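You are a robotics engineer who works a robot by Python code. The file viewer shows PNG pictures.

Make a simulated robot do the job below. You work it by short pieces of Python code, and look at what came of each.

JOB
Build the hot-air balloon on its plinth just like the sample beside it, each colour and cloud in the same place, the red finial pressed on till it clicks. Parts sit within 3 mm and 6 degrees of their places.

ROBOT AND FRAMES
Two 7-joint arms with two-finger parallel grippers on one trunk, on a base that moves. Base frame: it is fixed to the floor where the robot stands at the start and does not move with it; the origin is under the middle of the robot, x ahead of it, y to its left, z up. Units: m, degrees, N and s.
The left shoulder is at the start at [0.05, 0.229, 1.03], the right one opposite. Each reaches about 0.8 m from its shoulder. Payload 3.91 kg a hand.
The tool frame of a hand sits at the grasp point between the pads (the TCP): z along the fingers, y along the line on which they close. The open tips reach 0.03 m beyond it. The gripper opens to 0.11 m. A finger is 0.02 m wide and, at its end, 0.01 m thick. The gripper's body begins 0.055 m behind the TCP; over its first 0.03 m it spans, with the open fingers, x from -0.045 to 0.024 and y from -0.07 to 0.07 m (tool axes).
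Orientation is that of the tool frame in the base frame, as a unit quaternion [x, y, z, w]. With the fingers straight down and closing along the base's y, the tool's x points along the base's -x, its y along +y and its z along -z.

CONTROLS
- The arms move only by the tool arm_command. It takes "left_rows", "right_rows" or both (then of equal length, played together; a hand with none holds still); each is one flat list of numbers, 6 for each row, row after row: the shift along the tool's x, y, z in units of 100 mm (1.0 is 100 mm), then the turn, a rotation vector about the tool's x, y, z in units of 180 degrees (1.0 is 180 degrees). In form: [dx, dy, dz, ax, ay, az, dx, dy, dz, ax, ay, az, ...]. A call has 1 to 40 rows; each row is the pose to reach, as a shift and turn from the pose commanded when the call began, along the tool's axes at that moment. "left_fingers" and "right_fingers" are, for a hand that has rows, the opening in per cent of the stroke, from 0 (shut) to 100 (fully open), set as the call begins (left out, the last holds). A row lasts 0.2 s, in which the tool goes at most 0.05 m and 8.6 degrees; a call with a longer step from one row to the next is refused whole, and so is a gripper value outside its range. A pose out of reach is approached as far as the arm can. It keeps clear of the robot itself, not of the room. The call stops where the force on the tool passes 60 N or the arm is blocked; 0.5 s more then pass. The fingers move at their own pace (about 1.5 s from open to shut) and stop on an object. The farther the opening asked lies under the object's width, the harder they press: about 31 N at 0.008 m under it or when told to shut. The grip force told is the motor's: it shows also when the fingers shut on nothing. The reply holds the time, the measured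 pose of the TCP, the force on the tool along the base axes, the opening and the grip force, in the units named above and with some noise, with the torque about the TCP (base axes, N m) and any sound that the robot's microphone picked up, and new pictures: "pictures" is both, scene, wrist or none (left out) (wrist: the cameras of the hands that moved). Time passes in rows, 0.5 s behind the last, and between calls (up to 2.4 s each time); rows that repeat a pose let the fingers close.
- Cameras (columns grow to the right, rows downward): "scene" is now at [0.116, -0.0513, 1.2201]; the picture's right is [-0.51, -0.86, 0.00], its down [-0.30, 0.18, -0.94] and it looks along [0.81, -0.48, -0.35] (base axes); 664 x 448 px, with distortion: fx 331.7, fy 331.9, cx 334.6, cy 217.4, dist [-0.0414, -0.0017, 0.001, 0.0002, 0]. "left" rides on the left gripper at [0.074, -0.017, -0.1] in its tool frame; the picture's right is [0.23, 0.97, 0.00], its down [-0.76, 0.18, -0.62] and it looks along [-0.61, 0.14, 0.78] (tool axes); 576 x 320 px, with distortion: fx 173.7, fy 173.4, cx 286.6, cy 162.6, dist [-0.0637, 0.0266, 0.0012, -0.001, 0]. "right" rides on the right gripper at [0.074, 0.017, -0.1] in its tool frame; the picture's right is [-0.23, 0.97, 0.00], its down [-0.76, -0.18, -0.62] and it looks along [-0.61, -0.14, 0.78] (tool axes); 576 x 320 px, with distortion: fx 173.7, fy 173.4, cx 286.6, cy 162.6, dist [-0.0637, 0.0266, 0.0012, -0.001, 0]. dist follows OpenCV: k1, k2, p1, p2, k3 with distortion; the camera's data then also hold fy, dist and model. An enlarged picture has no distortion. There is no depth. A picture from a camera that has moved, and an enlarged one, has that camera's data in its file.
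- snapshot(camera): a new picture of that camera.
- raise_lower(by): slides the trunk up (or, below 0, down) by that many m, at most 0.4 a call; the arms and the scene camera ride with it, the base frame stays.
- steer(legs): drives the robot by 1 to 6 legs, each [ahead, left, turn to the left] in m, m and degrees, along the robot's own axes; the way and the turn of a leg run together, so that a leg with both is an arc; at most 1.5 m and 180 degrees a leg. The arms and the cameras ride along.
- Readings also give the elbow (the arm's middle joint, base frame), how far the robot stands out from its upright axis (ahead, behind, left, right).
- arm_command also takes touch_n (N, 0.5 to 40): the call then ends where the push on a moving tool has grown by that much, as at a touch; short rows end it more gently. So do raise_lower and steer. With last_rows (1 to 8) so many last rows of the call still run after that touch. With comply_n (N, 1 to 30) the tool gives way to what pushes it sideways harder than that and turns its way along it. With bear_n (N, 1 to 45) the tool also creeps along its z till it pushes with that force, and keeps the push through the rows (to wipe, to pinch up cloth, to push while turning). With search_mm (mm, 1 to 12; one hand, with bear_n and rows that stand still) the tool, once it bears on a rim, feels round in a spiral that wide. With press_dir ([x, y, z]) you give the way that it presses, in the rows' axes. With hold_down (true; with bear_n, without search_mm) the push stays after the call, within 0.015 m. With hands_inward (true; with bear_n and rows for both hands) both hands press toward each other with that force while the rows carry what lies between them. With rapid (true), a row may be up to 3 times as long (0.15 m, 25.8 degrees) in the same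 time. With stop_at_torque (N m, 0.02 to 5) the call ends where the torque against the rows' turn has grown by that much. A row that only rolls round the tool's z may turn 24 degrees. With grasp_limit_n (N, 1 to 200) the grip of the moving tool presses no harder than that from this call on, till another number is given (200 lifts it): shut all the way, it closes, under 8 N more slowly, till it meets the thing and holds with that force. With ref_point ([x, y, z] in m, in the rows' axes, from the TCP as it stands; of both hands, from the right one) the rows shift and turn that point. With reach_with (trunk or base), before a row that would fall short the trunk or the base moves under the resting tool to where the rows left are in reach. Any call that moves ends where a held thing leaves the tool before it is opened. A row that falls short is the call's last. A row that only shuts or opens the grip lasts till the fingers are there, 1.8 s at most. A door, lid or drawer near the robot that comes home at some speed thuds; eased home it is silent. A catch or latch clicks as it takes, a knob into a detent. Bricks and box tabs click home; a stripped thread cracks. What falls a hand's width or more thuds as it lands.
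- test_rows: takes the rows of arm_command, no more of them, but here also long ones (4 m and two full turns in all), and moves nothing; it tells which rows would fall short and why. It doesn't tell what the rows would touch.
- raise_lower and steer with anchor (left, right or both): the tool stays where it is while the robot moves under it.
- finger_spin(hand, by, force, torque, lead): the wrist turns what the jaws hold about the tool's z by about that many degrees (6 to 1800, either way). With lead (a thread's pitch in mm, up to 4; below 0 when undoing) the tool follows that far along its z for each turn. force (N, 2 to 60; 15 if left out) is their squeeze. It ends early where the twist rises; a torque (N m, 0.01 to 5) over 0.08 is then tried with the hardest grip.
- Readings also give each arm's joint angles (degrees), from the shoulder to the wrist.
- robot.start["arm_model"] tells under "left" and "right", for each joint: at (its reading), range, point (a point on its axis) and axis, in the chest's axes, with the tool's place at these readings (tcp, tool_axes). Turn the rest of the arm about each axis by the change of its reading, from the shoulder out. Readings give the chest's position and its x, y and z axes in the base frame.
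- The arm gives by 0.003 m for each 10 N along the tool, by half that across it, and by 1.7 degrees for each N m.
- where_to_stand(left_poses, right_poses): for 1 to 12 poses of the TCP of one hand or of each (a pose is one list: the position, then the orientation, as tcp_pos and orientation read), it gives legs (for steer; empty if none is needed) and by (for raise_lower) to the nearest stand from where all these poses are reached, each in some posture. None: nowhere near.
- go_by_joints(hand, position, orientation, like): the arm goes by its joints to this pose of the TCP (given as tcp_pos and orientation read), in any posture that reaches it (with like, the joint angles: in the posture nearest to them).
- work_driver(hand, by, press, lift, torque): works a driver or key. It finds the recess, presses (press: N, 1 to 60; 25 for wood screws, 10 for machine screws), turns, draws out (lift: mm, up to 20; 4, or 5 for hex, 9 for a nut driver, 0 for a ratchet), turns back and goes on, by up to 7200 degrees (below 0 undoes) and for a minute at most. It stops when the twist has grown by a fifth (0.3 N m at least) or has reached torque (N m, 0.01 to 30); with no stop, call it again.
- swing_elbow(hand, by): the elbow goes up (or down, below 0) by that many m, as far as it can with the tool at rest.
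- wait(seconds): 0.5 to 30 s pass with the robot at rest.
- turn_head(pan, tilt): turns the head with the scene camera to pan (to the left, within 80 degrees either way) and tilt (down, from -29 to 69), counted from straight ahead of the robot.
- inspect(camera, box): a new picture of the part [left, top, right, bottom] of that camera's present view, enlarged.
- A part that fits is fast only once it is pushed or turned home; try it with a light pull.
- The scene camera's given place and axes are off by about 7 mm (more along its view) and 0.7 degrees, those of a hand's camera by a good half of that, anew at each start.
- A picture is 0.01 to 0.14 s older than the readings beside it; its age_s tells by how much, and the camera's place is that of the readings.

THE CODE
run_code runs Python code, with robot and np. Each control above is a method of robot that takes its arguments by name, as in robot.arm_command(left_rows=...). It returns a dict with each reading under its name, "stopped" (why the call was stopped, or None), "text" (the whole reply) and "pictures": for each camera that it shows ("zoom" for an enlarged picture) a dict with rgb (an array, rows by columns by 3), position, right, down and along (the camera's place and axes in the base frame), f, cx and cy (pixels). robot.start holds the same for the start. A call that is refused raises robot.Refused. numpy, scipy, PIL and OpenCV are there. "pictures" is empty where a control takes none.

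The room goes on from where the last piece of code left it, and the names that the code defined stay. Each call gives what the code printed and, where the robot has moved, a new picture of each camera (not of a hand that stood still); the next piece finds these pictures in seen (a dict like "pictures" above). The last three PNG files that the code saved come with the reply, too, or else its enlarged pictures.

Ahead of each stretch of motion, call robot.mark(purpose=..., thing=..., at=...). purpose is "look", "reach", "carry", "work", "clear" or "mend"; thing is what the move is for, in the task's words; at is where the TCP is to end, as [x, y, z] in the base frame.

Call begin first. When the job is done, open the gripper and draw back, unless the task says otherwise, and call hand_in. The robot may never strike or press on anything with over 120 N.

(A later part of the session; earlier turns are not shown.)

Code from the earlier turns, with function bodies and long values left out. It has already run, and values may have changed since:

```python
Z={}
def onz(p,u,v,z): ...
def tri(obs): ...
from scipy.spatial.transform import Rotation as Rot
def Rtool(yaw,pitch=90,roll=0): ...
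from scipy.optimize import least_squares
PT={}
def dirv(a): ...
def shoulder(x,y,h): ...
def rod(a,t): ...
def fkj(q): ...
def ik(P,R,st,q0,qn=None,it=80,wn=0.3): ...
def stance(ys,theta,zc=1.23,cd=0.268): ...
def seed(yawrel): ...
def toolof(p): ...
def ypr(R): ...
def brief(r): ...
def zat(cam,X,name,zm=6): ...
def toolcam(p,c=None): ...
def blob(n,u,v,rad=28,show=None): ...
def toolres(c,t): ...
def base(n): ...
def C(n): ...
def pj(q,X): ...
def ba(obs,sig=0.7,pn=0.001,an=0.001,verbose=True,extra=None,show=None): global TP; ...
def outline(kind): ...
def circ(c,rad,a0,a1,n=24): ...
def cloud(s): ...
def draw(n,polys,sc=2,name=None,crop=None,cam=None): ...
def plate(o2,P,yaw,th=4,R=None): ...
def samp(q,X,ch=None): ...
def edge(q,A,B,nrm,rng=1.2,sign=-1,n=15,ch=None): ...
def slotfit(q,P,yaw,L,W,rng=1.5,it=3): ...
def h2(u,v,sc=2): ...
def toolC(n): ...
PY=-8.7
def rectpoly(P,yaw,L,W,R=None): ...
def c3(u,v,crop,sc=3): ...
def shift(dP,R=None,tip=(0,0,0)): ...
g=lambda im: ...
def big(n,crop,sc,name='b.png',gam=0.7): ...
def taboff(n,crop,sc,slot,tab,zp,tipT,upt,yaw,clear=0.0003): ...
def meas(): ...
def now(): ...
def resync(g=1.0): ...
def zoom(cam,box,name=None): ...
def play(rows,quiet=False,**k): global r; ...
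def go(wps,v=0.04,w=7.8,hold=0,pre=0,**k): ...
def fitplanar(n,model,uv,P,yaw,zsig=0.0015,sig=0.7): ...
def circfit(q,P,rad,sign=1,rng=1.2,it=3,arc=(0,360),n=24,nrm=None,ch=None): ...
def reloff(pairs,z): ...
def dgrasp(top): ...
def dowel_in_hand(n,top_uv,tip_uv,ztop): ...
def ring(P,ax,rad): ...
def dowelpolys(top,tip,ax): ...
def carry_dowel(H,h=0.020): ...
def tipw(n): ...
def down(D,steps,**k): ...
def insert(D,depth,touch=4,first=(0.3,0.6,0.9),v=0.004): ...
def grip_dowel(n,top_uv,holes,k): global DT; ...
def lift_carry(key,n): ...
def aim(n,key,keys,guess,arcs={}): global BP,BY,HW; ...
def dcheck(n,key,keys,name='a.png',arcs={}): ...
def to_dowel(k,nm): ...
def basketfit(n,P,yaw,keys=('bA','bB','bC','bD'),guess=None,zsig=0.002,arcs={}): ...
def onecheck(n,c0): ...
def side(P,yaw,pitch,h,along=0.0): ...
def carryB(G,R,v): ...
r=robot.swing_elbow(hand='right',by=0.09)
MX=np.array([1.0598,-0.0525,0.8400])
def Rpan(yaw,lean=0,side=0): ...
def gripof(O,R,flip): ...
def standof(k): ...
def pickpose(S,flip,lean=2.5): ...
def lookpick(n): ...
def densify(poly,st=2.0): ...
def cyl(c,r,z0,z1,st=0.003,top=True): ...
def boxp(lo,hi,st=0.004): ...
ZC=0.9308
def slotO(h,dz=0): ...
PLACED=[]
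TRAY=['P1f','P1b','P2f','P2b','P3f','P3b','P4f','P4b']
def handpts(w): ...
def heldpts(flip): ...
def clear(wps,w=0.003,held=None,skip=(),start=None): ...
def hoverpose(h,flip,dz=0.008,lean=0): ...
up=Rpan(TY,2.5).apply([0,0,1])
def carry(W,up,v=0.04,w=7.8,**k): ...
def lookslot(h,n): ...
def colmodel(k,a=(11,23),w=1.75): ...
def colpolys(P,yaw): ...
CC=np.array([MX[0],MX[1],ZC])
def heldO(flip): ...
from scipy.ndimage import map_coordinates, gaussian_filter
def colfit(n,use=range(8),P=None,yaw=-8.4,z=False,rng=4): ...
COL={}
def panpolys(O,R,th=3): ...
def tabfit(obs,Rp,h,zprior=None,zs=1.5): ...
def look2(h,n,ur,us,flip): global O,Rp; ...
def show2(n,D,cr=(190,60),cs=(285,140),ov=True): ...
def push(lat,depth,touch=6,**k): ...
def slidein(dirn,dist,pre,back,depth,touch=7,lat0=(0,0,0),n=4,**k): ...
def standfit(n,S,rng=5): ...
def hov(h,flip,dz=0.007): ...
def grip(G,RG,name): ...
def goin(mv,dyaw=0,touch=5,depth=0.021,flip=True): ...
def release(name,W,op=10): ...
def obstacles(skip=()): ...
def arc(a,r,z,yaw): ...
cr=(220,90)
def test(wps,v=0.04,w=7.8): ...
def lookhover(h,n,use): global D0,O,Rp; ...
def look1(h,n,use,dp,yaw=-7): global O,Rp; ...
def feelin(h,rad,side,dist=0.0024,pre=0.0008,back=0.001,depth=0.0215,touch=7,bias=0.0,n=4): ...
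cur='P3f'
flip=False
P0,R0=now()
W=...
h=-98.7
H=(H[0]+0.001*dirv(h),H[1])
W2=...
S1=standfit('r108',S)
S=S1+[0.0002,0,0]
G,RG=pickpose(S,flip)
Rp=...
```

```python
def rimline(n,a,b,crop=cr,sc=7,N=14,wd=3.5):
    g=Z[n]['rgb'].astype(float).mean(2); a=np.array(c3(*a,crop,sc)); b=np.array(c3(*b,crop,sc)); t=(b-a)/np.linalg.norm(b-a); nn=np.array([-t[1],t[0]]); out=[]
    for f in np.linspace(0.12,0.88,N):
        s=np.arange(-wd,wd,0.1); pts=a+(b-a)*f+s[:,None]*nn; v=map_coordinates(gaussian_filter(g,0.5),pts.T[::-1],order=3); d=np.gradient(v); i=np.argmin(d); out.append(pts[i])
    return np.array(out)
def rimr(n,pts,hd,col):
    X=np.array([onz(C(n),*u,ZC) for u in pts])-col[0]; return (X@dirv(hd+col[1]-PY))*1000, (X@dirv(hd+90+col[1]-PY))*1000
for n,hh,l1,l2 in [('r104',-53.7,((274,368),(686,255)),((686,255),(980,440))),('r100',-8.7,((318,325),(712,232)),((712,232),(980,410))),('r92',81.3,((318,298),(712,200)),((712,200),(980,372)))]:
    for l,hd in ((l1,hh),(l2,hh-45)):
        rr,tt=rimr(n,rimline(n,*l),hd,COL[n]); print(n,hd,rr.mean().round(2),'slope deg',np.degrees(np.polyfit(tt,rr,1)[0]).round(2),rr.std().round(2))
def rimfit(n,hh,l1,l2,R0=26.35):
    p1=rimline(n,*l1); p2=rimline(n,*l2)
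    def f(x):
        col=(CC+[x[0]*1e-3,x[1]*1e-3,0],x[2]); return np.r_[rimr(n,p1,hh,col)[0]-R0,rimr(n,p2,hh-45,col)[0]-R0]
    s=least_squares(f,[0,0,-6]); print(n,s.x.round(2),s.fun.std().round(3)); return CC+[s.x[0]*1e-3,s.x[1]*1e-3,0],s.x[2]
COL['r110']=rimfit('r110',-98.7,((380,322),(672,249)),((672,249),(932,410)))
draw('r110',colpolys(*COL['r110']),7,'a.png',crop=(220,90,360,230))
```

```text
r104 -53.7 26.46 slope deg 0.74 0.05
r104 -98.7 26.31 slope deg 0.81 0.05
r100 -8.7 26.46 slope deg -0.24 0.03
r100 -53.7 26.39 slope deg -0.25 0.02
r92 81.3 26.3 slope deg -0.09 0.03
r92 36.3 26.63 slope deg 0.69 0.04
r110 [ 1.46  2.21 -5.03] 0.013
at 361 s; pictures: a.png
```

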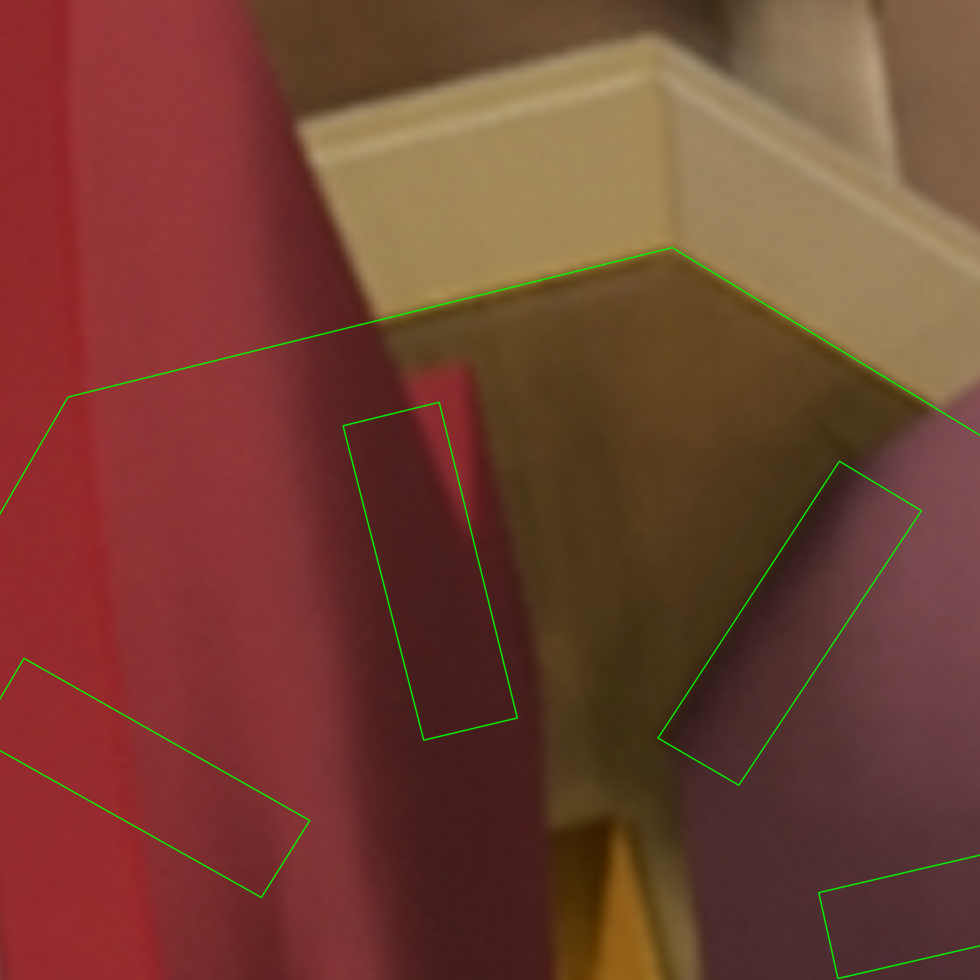

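```python
obs=[('r110',(11.4,-1.5,1.5),c3(470,361,cr,7)),('r110',(11.4,-1.5,18),c3(473,543,cr,7))]
D,mv=tabfit(obs,Rp,h,zprior=5.5,zs=0.7); print(mv*1000)
assert np.linalg.norm(mv[:2])<0.0055
mv=mv+np.array([0.0002,-0.0011,0])
dp=goin(mv,0.3,flip=False)
lookslot(h,'111'); O,Rp=heldO(flip); big('r111',(220,90,360,230),7,'b.png')
```

```text
tab centre off: radial 4.09 left -2.09 height 5.47 res [-0.2 -0.3  0.2  0.3 -0. ]
[ 2.43765705  3.8921381  -5.47341788]
t 363.2 tcp [ 1.0567 -0.0852  1.0745] ypr [-95.68  90.42  -0.22] F [0.0, -0.4, 1.3] M [0.0, 0.0, -0.02] w 0.0025 gf 19.4 
   q [83.4, 55.2, -70.4, 62.8, -100.0, 100.5, 142.3] elbow [0.8376, -0.287, 1.2113] chest [0.3449, -0.085, 1.2273] stop stopped in row 8 (right hand): the force on the tool changed by as much as was asked; the commanded pose now lies on the row's line, as far along as the tool got
   > stopped in row 8 (right hand): the force on the tool changed by as much as was asked; the commanded pose now lies on the row's line, as far along as the tool got
   meas-target mm [-0.8  1.3 20.5] ypr [-95.87  90.3   -0.19]
   went [ 2.8  5.  -5.9] past the mouth 0.4
at 363 s; pictures: scene, right, b.png
```

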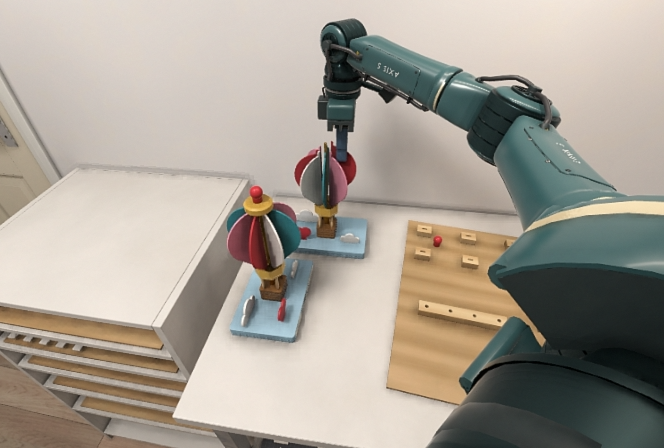

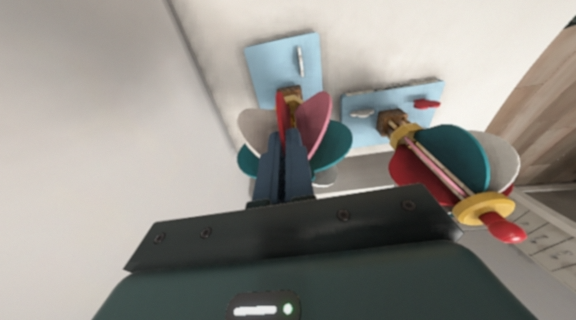

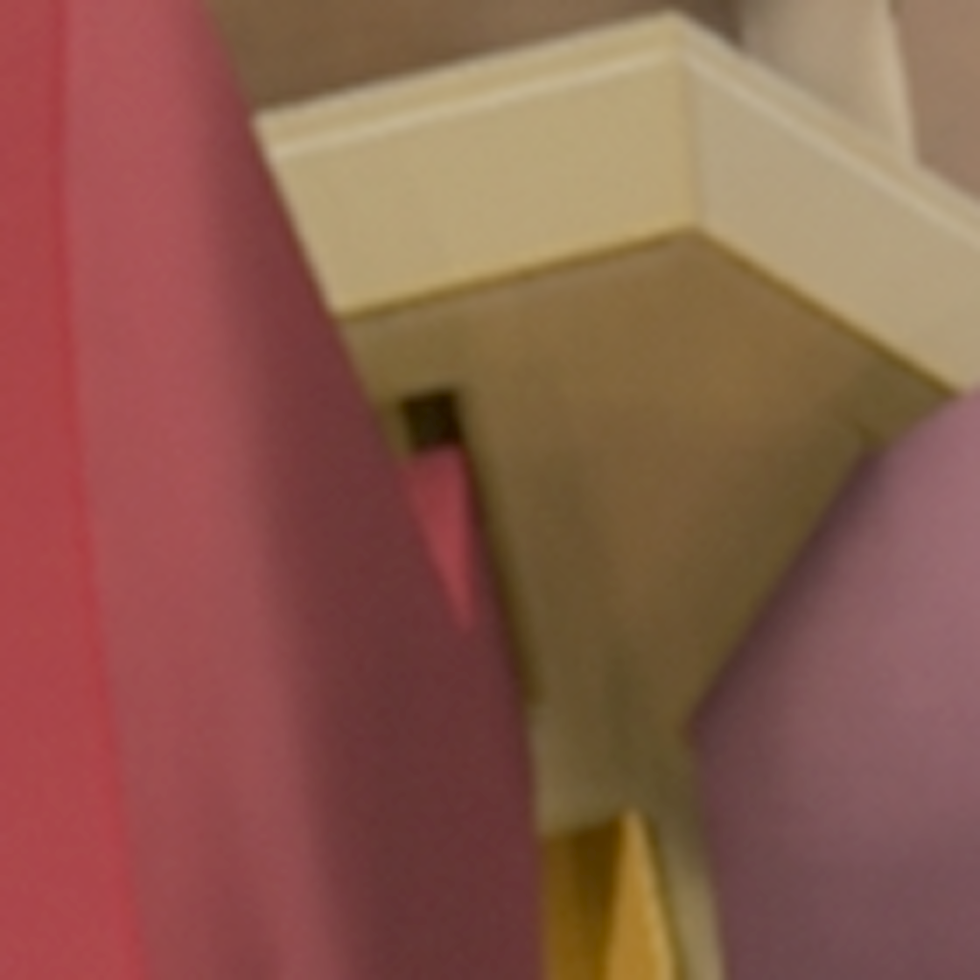

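```python
COL['r111']=rimfit('r111',-98.7,((342,315),(697,228)),((697,228),(952,392)),26.4)
D,mv=tabfit([('r111',(11.4,-1.5,1.5),c3(462,441,cr,7)),('r111',(11.4,-1.5,18),c3(467,636,cr,7))],Rp,h,zprior=0,zs=0.2)
draw('r111',colpolys(*COL['r111'])+panpolys(COL['r111'][0]+D,Rp),12,'a.png',crop=(260,135,320,210)); big('r111',(260,135,320,210),12,'b.png',0.55)
```

```text
r111 [ 1.25  1.09 -5.35] 0.014
tab centre off: radial -1.26 left -0.12 height -0.03 res [-0.1  0.8  0.1 -0.7  0. ]
at 363 s; pictures: a.png, b.png
```

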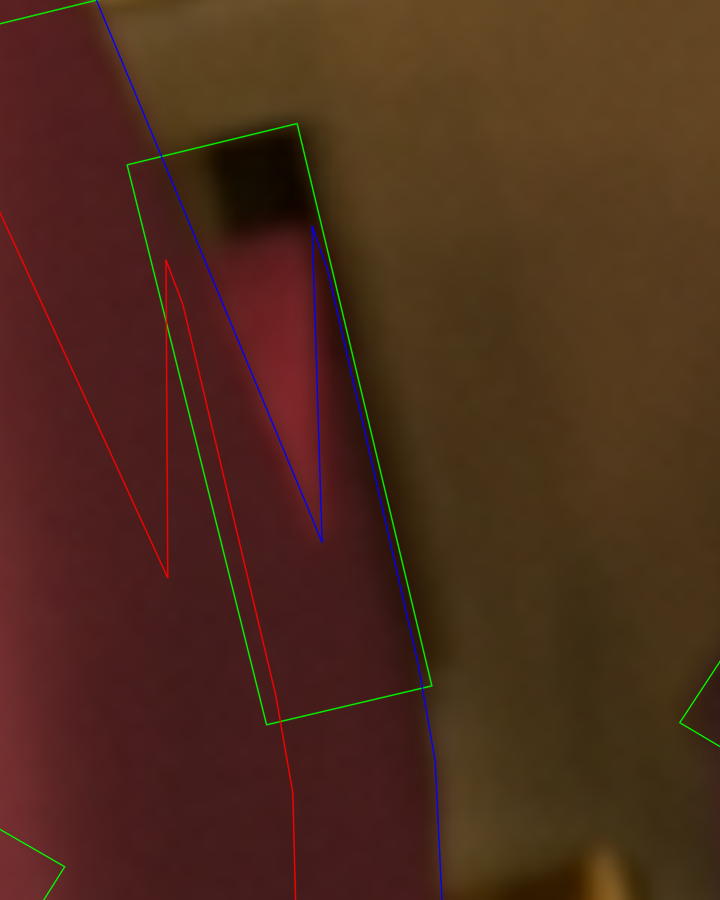

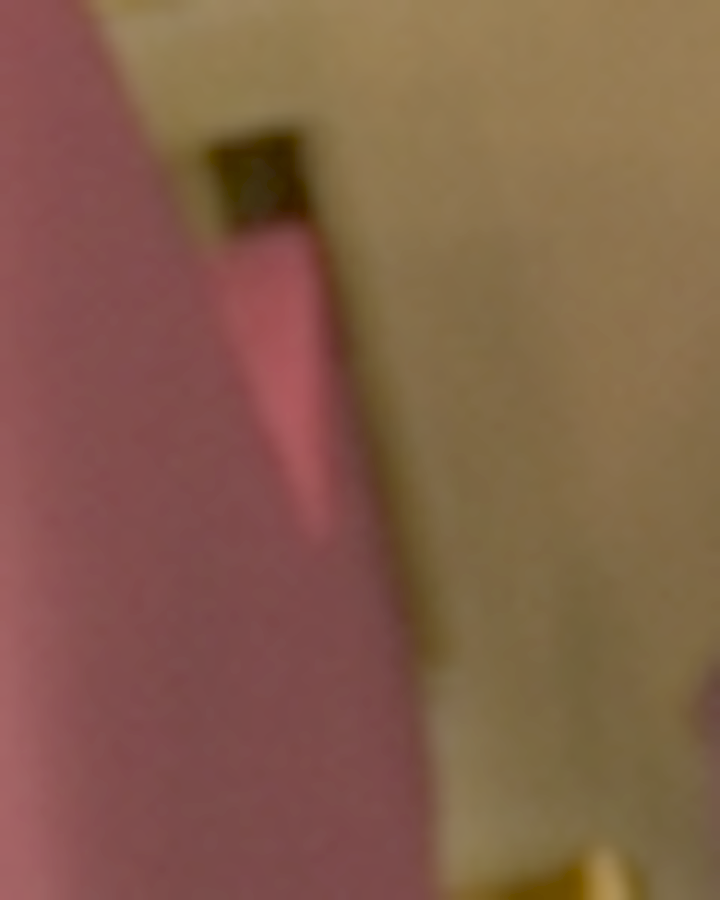

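```python
P0,R0=now(); er=dirv(h+3.3); el=dirv(h+93.3); rows=[]
for a,b,z in [(0.7,0.3,0.3),(1.3,0.7,0.6),(1.5,0.2,0.8),(1.5,-0.4,1.0),(1.5,-0.8,1.6),(1.5,-0.6,3.2)]: rows.append((P0+(a*er+b*el-[0,0,z])*1e-3,R0))
ax=np.array([*(P0-0.0337*er)[:2],0])
for f,z in [(0.2,6.5),(0.5,10.5),(0.85,14.5),(1,18),(1,20.8)]:
    T=Rot.from_euler('z',-3.2*f,degrees=True); p=P0+(1.5*er-0.3*el-[0,0,z])*1e-3
    rows.append((ax+T.apply(p-ax),T*R0))
z0=meas()[0]; play(rows,touch_n=7,pictures='none'); print(((meas()[0]-z0)*1000).round(1))
lookslot(h,'112'); O,Rp=heldO(flip); big('r112',(220,90,360,230),7,'b.png'); big('s112',(182,112,482,336),3,'c.png')
```

```text
t 365.9 tcp [ 1.053  -0.0855  1.0558] ypr [-98.44  90.01  -0.16] F [1.0, 0.1, 4.9] M [0.11, -0.11, -0.01] w 0.0025 gf 19.6 
   q [81.1, 56.0, -70.4, 64.1, -99.8, 98.5, 145.8] elbow [0.8345, -0.29, 1.2048] chest [0.3448, -0.085, 1.2275] stop None
   meas-target mm [-1.2  0.2  2.8] ypr [-98.63  90.09  -0.14]
[ -3.6  -1.  -18. ]
at 366 s; pictures: scene, right, b.png, c.png
```

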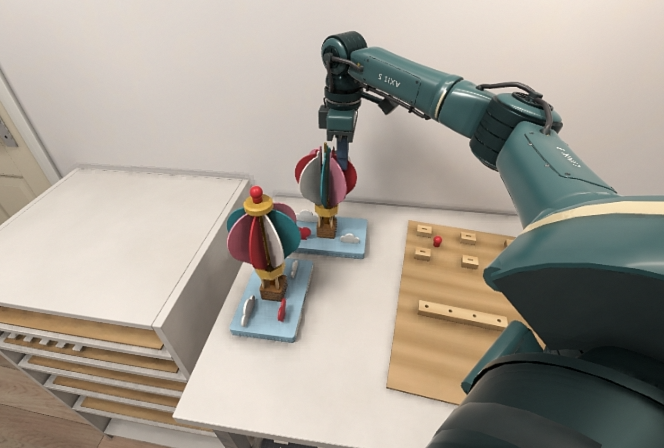

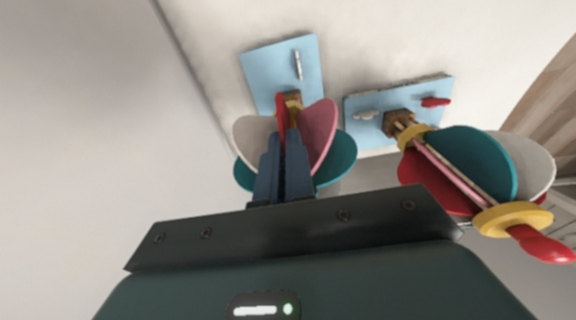

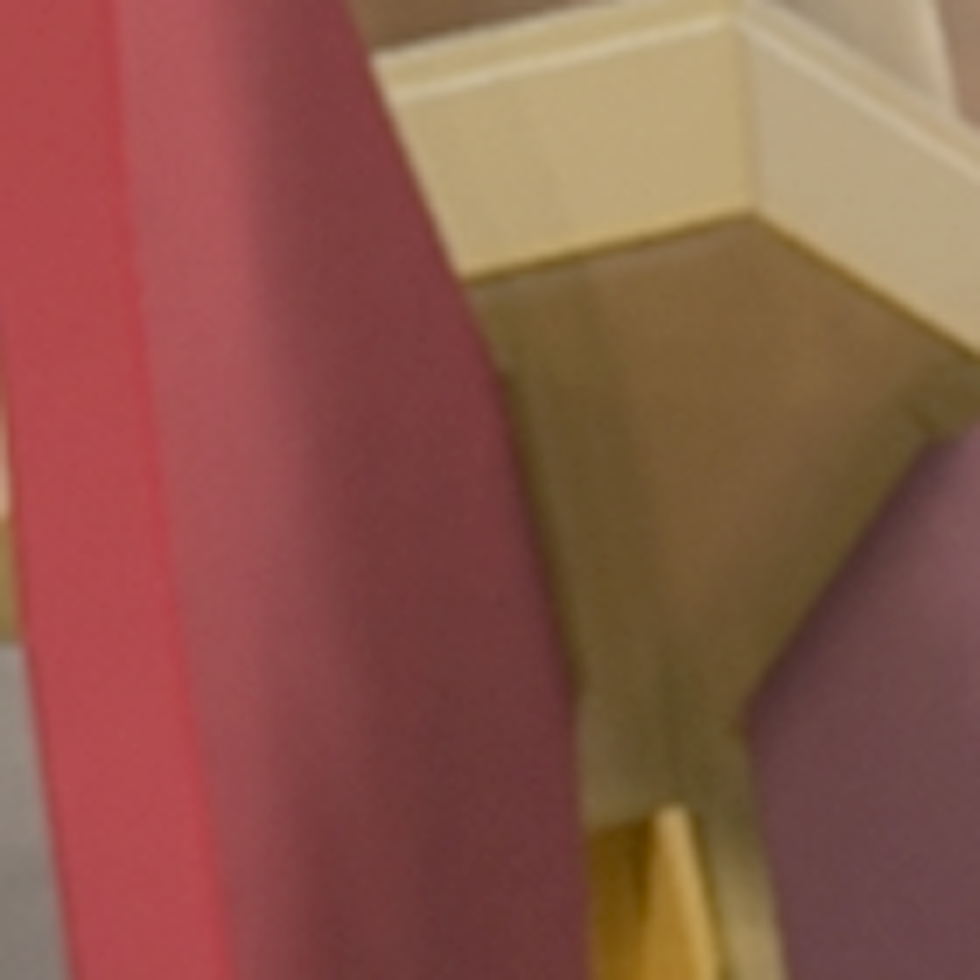

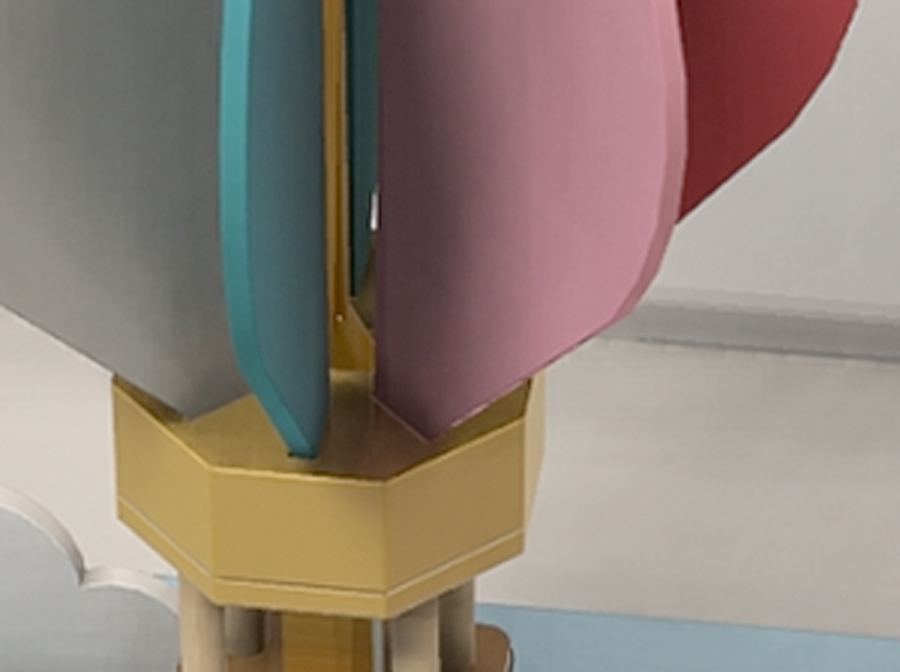

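```python
COL['r112']=rimfit('r112',-98.7,((465,280),(752,210)),((752,210),(980,362)),26.4)
p=zat('scene',np.array([0.880,0.053,1.06]),'s113',6); big('s113',(132,40,532,400),3,'a.png')
p=zat('right',np.array([0.880,0.053,1.05]),'r113',6); big('r113',(0,0,576,320),2,'b.png')
p=zat('scene',MX+[0,0,0.215],'s114',6); big('s114',(182,112,482,336),4,'c.png')
```

```text
r112 [ 0.99 -0.03 -8.7 ] 0.017
at 366 s; pictures: a.png, b.png, c.png
```

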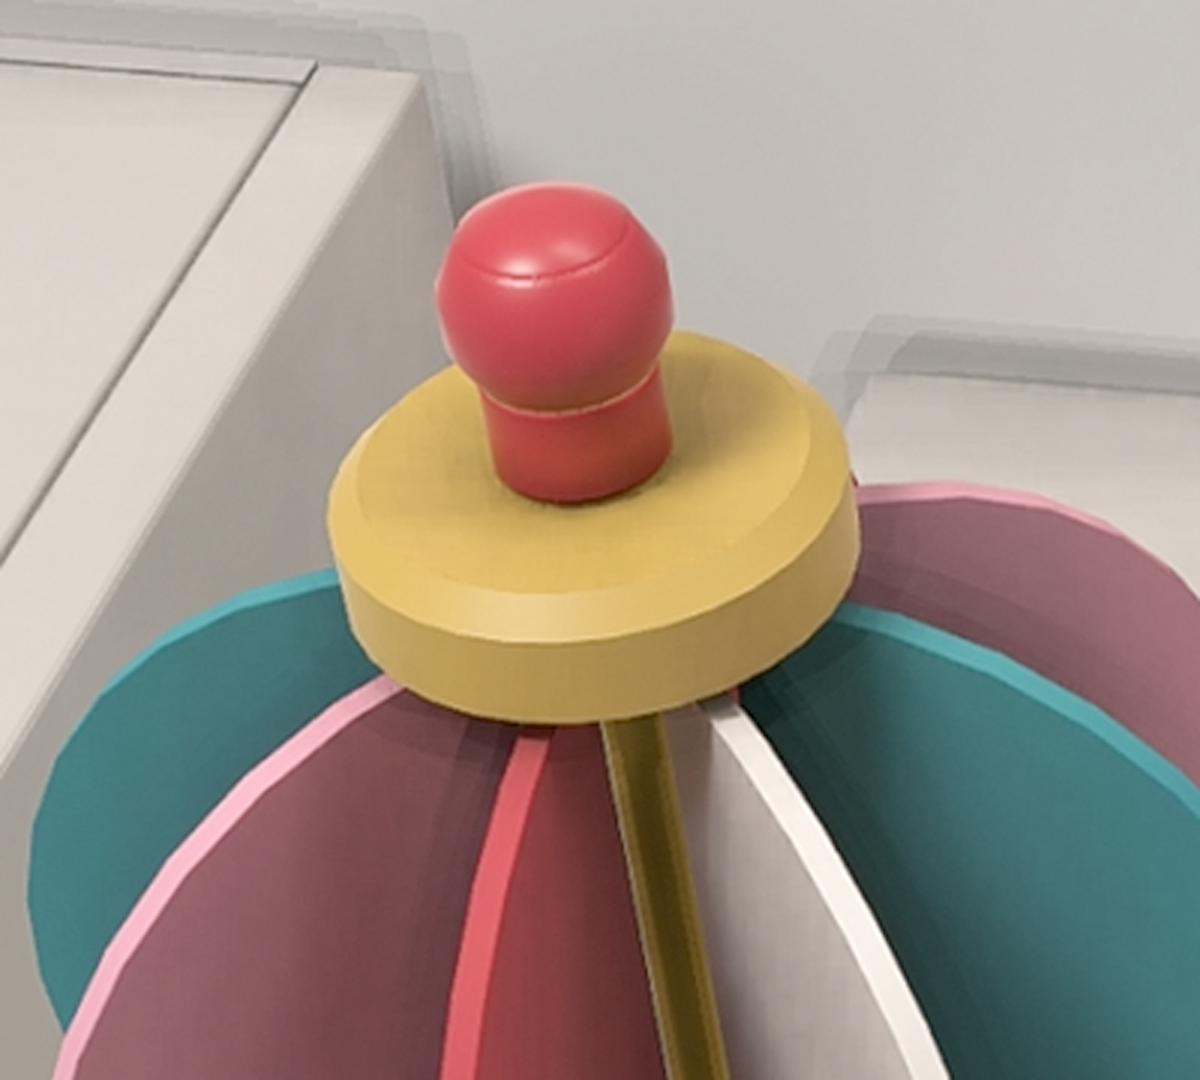

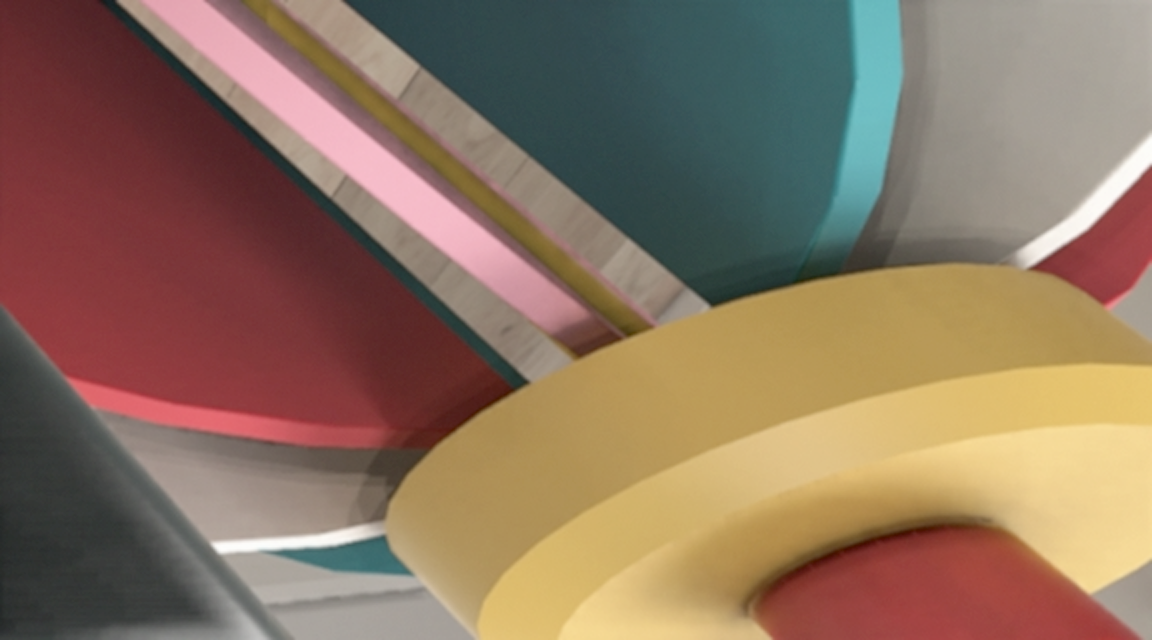

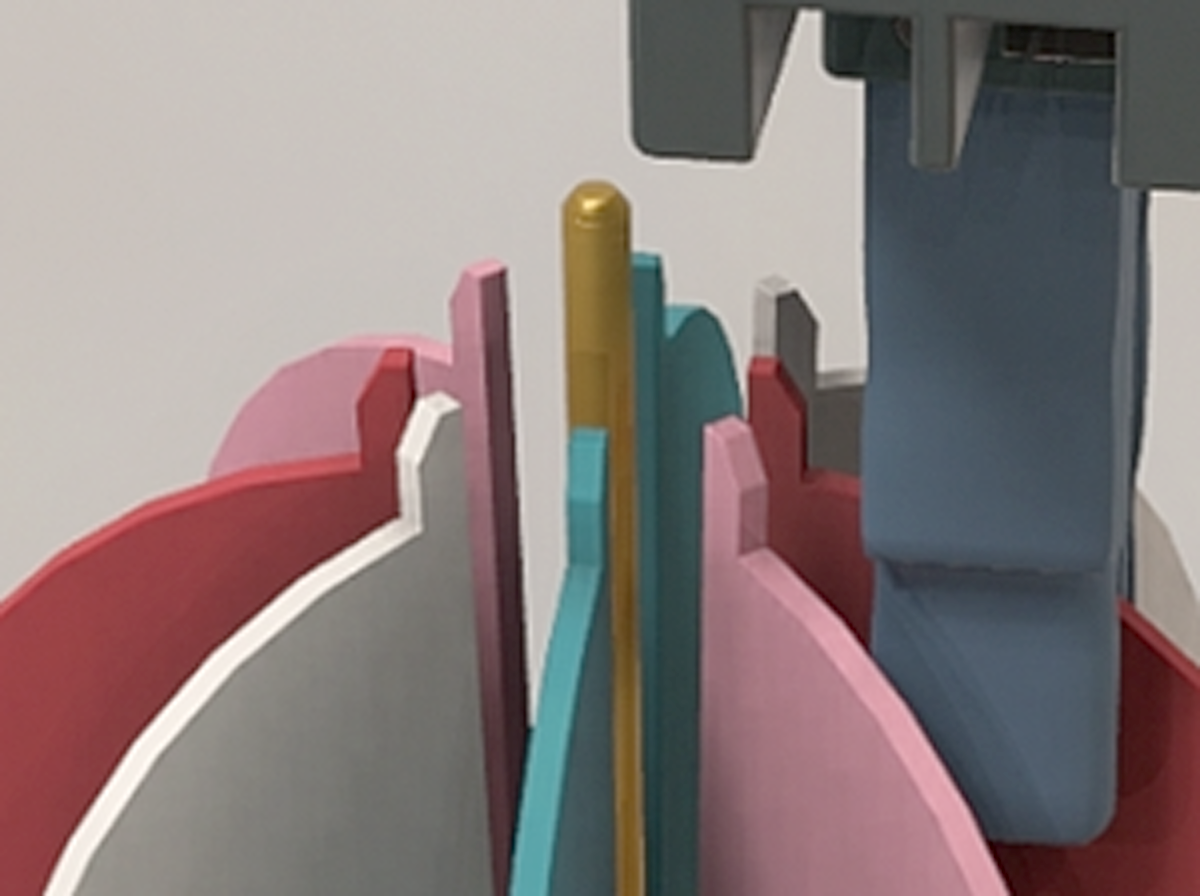

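```python
TRAY.remove('P3f'); PLACED[:]=[PY+45*k for k in range(8)]
q=C('r109'); capc=onz(q,*h2(577,324),0.8386); print(capc,PT['cap'])
st=[onz(q,*h2(u,v),0.8417) for u,v in [(902,225),(1104,178),(925,0)]]; print([((s-capc)*1000).round(1) for s in st])
YC=-55; RC_=Rtool(YC,90); GC=np.array([capc[0],capc[1],0.8267+0.0025+0.03])
P0,R0=now()
W=[(P0+[0,0,0.046],R0),(P0+[-0.012,-0.03,0.05],Rtool(-96,90)),(np.array([0.96,-0.27,1.04]),Rtool(-78,90)),(np.array([0.865,-0.44,0.935]),Rtool(-58,90)),(GC+[0,0,0.034],RC_)]
clear(W[:1],w=0.011); clear(W[1:],w=0.06,start=W[0])
HC=np.array([MX[0]+0.0005,MX[1]+0.0008,1.0797+0.006+0.0325])
W2=[(GC+[0.003,0.005,0.04],RC_),(np.array([0.93,-0.33,1.03]),RC_),(np.array([1.03,-0.13,1.125]),RC_),(HC+[-0.004,-0.012,0.008],RC_),(HC,RC_)]
test(W+[(GC,RC_)]+W2+[(HC-[0,0,0.035],RC_)])
```

```text
[ 0.84749115 -0.46329126  0.8386    ] [ 0.84923195 -0.46445581  0.83781552]
[array([-37.5,   6.6,   3.1]), array([-59.9,  13. ,   3.1]), array([-44. , -16.4,   3.1])]
clear mm: {'hand-mast': (np.float64(20.9), 0.33), 'hand-slot-8': (np.float64(23.3), 0.0), 'hand-slot36': (np.float64(33.1), 0.0), 'hand-slot81': (np.float64(37.5), 0.0), 'hand-slot126': (np.float64(33.0), 0.0), 'hand-slot171': (np.float64(23.1), 0.0), 'hand-slot216': (np.float64(5.9), 0.33), 'hand-slot261': (np.float64(5.2), 0.0), 'hand-slot306': (np.float64(6.2), 0.33)}
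clear mm: {'hand-mast': (np.float64(39.2), 0.0), 'hand-slot-8': (np.float64(34.1), 0.0), 'hand-slot171': (np.float64(35.8), 0.0), 'hand-slot216': (np.float64(23.3), 0.0), 'hand-slot261': (np.float64(32.1), 0.0), 'hand-slot306': (np.float64(22.4), 0.0)}
31 every row is in reach
at 366 s; pictures: scene
```

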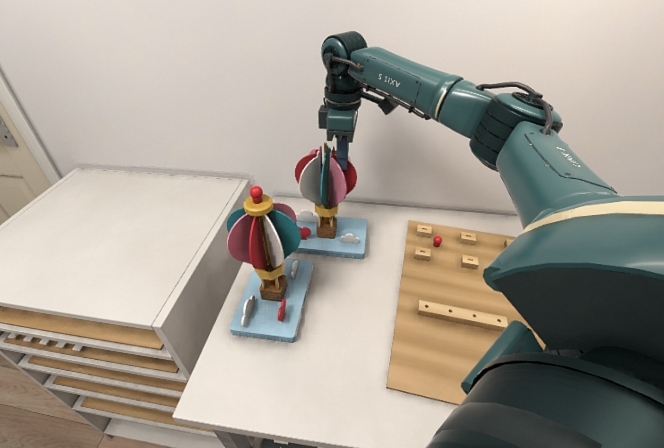

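```python
YC=-45; RC_=Rtool(YC,90); GC=np.array([0.848,-0.4637,0.8592])
W=[(P0+[0,0,0.046],R0),(P0+[-0.012,-0.03,0.05],Rtool(-95,90)),(np.array([0.96,-0.27,1.04]),Rtool(-73,90)),(np.array([0.865,-0.44,0.935]),Rtool(-49,90)),(GC+[0,0,0.034],RC_)]
if test(W+[(GC,RC_)]):
    release('red panel',W,9)
    p=zat('right',MX+[0,0,0.225],'r115',5)
    robot.mark(purpose='reach',thing='yellow cap',at=GC.tolist())
    go(W[1:],right_fingers=52,pictures='none')
    p=zat('right',capc,'r116',3); big('r116',(0,0,576,320),2,'a.png')
    p=zat('scene',MX+[0,0,0.16],'s116',3.5); big('s116',(150,0,520,448),2,'b.png'); big('r115',(0,0,576,320),2,'c.png')
```

```text
16 every row is in reach
t 368.1 tcp [ 1.0544 -0.0862  1.1003] ypr [-98.44  90.17  -0.15] F [-0.5, 0.7, 0.6] M [0.02, 0.03, 0.01] w 0.0106 gf 0.1 
   q [86.1, 54.8, -69.5, 62.3, -100.3, 104.0, 145.1] elbow [0.8368, -0.2836, 1.2195] chest [0.3451, -0.0849, 1.2274] stop None
   meas-target mm [-0.4  0.3  1.2] ypr [-98.68  90.11  -0.14]
t 371.4 tcp [ 0.851  -0.4667  0.8973] ypr [-44.67  89.76   0.27] F [-0.6, -0.1, -0.4] M [0.01, 0.01, 0.04] w 0.0572 gf 0.2 
   q [68.4, 118.6, -108.6, 100.1, -85.4, 51.5, 63.4] elbow [0.6217, -0.5213, 1.2737] chest [0.3468, -0.0847, 1.2308] stop None
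   meas-target mm [ 3.3 -2.9  3.9] ypr [-44.75  89.8    0.35]
at 371 s; pictures: scene, right, a.png, b.png, c.png
```

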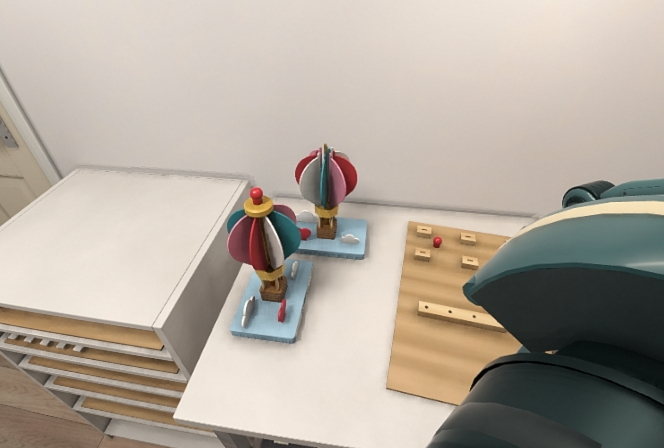

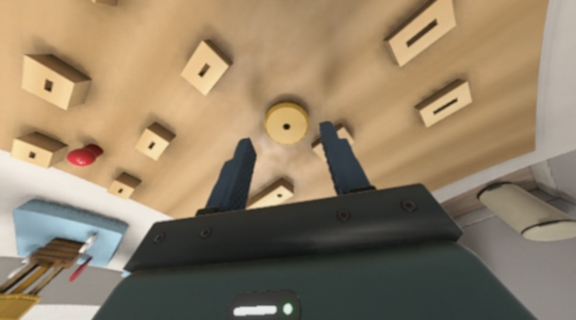

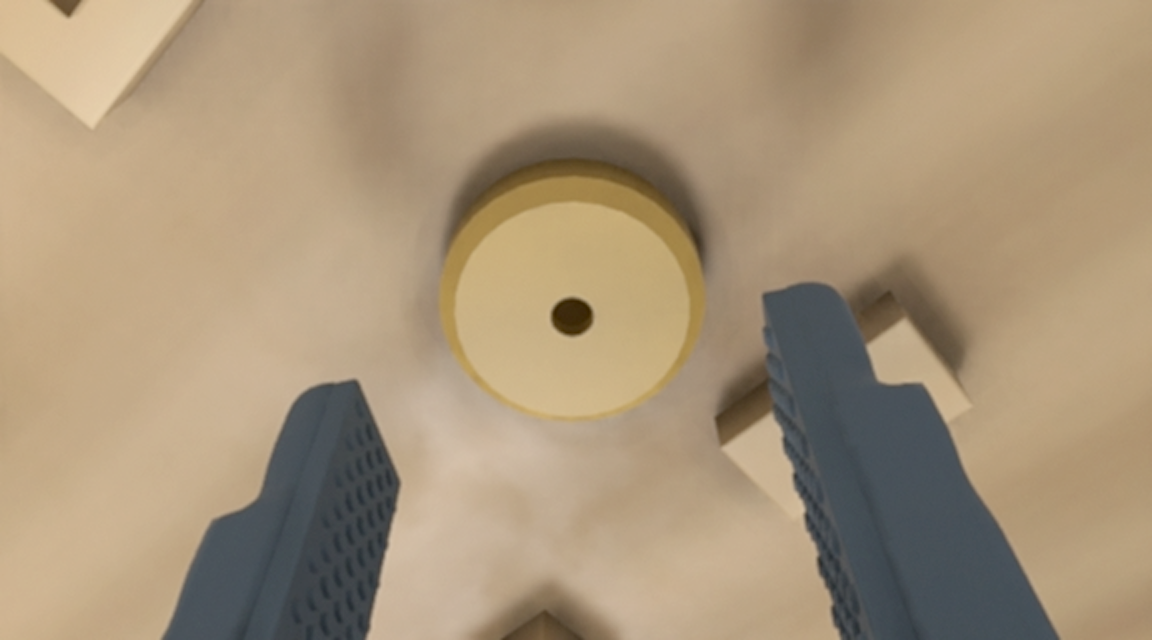

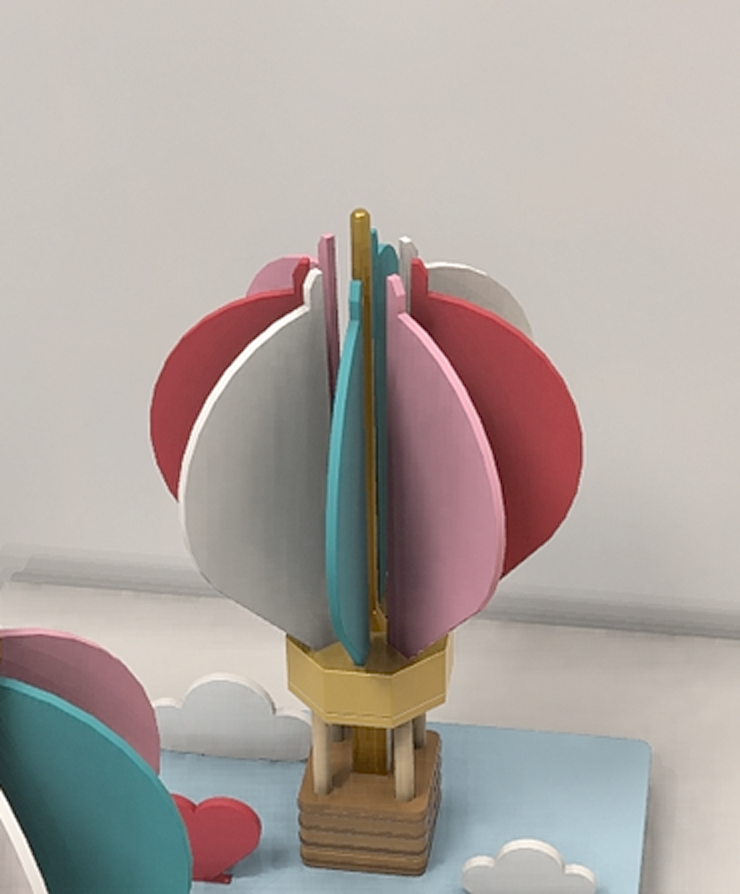

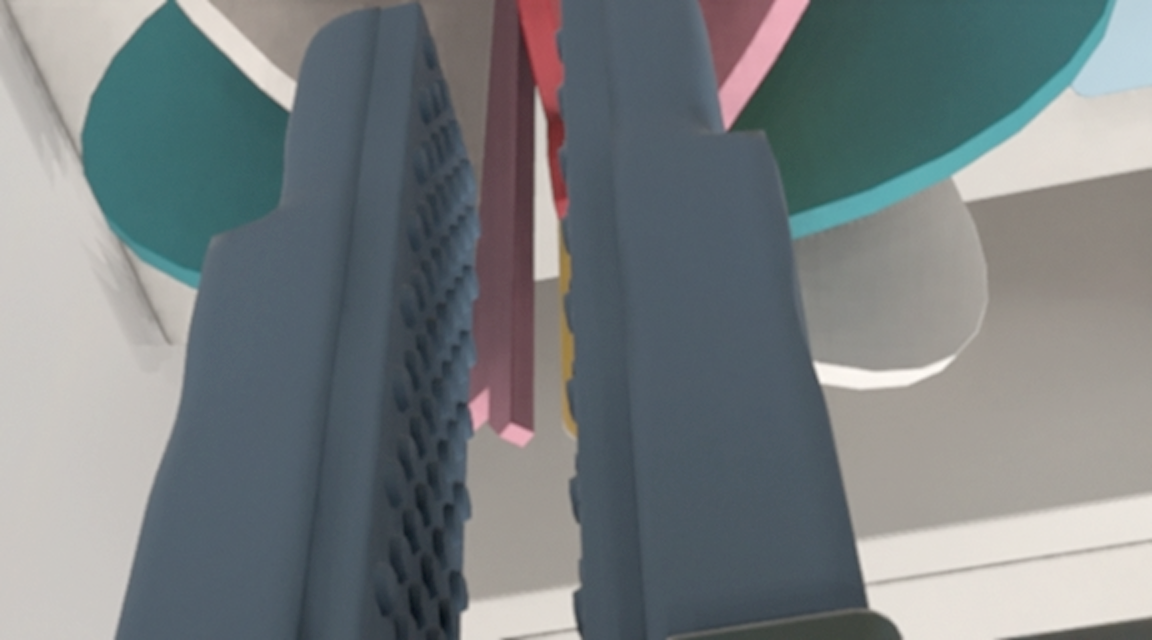

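```python
q=C('r116'); print(toolC('r116')[0], now()[0], meas()[0], r['right_tcp_pos'])
c1=onz(q,*h2(572,317),0.8386); print(c1)
for n,pts in [('r116',[(455,310),(690,310),(572,202),(572,416)]),('r109',[(418,350),(739,275),(612,148),(540,484)])]:
    qq=C(n); X=np.array([onz(qq,*h2(*u),0.8386) for u in pts]); cc=onz(qq,*h2(*((572,317) if n=='r116' else (577,324))),0.8386); print(n,(np.linalg.norm(X-cc,axis=1)*1000).round(2))
draw('r116',[(ring(c1,0.020),(0,255,0)),(ring(c1-[0,0,0.003],0.023),(0,255,0)),(ring(c1-[0,0,0.0119],0.023),(255,0,0)),(ring(c1,0.0035),(0,255,0))],5,'a.png',crop=(190,50,390,230))
print(tri([(C('r116'),*h2(572,317)),(C('r109'),*h2(577,324)),(C('r99'),*h2(936,415))]))
```

```text
[ 0.84965016 -0.46512986  0.89513686] [ 0.84965016 -0.46512986  0.89513686] [ 0.85130032 -0.46655973  0.89707373] [0.851, -0.4667, 0.8973]
[ 0.84817334 -0.46440774  0.8386    ]
r116 [19.7  19.89 19.76 19.65]
r109 [19.98 19.89 19.89 20.11]
Traceback (most recent call last):
  File "code174", line 5, in <module>
    draw('r116',[(ring(c1,0.020),(0,255,0)),(ring(c1-[0,0,0.003],0.023),(0,255,0)),(ring(c1-[0,0,0.0119],0.023),(255,0,0)),(ring(c1,0.0035),(0,255,0))],5,'a.png',crop=(190,50,390,230))
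                  ~~~~^^^^^^^^^^
TypeError: ring() missing 1 required positional argument: 'rad'
at 371 s; pictures: none, as the robot has not moved
```

```python
GC=np.array([0.8492,-0.4649,0.8600])
robot.mark(purpose='reach',thing='yellow cap',at=GC.tolist())
go([(GC+[0,0,0.016],RC_),(GC,RC_)],v=0.01,pictures='none')
P,R=meas(); e=R.inv().apply(GC-P); print(e*1000)
p=zat('right',capc,'r117',3); big('r117',(0,0,576,320),2,'a.png')
```

```text
t 372.8 tcp [ 0.849  -0.4654  0.8611] ypr [-4.456e+01  9.021e+01  9.000e-02] F [1.1, -0.1, 0.8] M [-0.01, -0.02, -0.01] w 0.0572 gf 0.1 
   q [68.4, 114.1, -115.1, 96.6, -84.3, 44.8, 63.3] elbow [0.6409, -0.5158, 1.2608] chest [0.3468, -0.0847, 1.2308] stop None
   meas-target mm [0.5 0.3 0.9] ypr [-4.474e+01  9.013e+01  3.000e-02]
[-0.15058921  0.60469552  0.89579937]
at 373 s; pictures: scene, right, a.png
```

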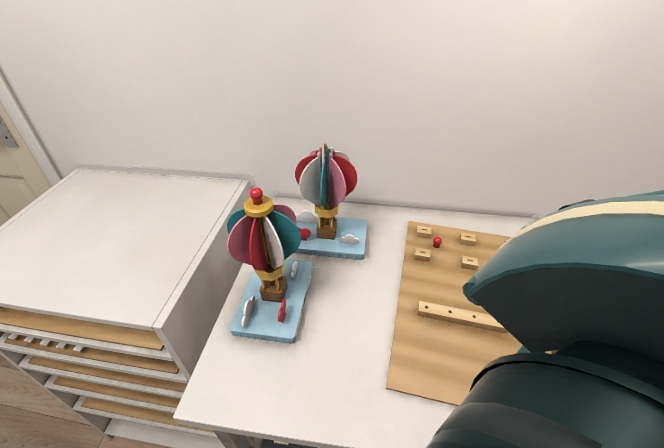

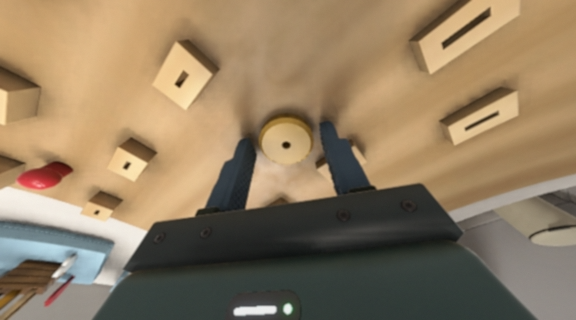

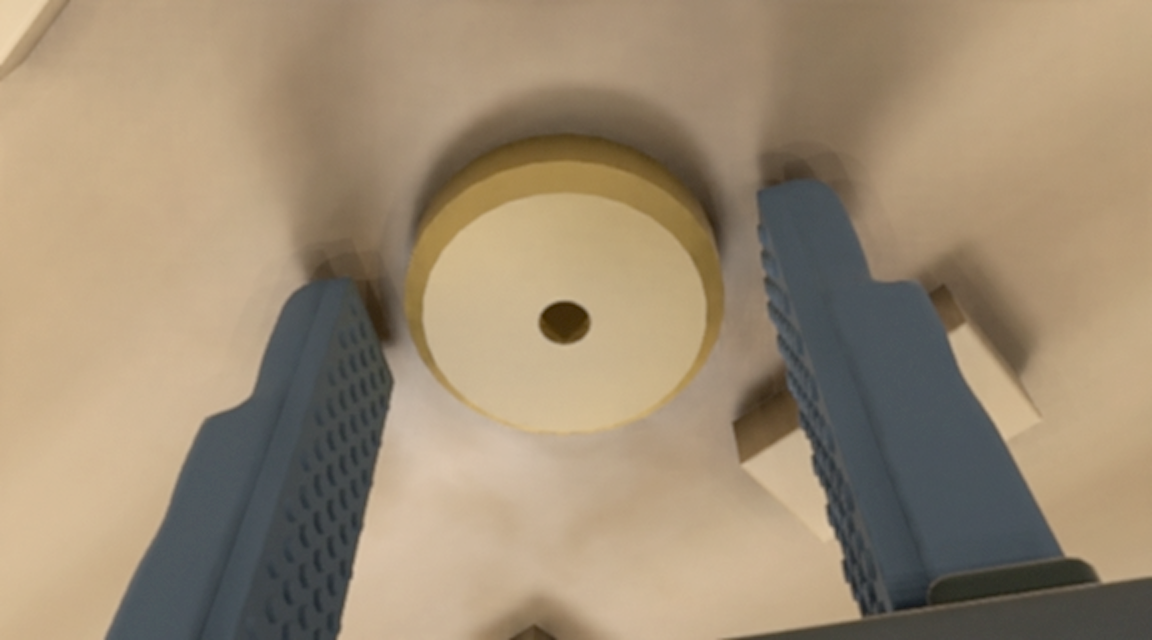

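```python
def capfit(n,hole,rim,R0=0.020,z0=0.022):
    q=toolcam(Z[n])
    def f(x):
        e=list((pj(q,x)[0]-hole)*0.3e-3)
        for u in rim: e.append(np.linalg.norm(onz(q,*u,x[2])-x)-R0)
        return np.array(e)*1000
    s=least_squares(f,[0,0,z0],x_scale=1e-3); print('cap top in tool mm',(s.x*1000).round(2),s.fun.round(2)); return s.x
ct=capfit('r117',h2(565,322),[h2(423,310),h2(707,305),h2(565,192),h2(565,431)])
ct0=capfit('r116',h2(572,317),[h2(455,310),h2(690,310),h2(572,202),h2(572,416)],z0=0.058)
```

```text
cap top in tool mm [-1.09  0.13 22.46] [ 0.01 -0.02  0.06  0.07 -0.07 -0.07]
cap top in tool mm [-2.61 -0.   58.33] [ 0.06 -0.03 -0.    0.05 -0.01 -0.03]
at 373 s; pictures: none, as the robot has not moved
```

```python
P0,R0=now(); G2=P0+R0.apply([-0.0007,0,0.0019])
play([(G2,R0)]*3,right_fingers=30,grasp_limit_n=30,pictures='none')
p=zat('right',capc,'r118',3); big('r118',(0,0,576,320),2,'a.png')
```

```text
t 373.5 tcp [ 0.8496 -0.4653  0.8594] ypr [-44.56  90.17   0.19] F [-1.1, 0.0, 1.9] M [0.0, 0.01, 0.02] w 0.0447 gf 31.2 
   q [68.4, 114.0, -115.3, 96.5, -84.2, 44.5, 63.3] elbow [0.6409, -0.5158, 1.2608] chest [0.3467, -0.0846, 1.2308] stop None
   meas-target mm [ 0.4 -1.7  1.4] ypr [-44.7   90.13   0.13]
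at 374 s; pictures: scene, right, a.png
```

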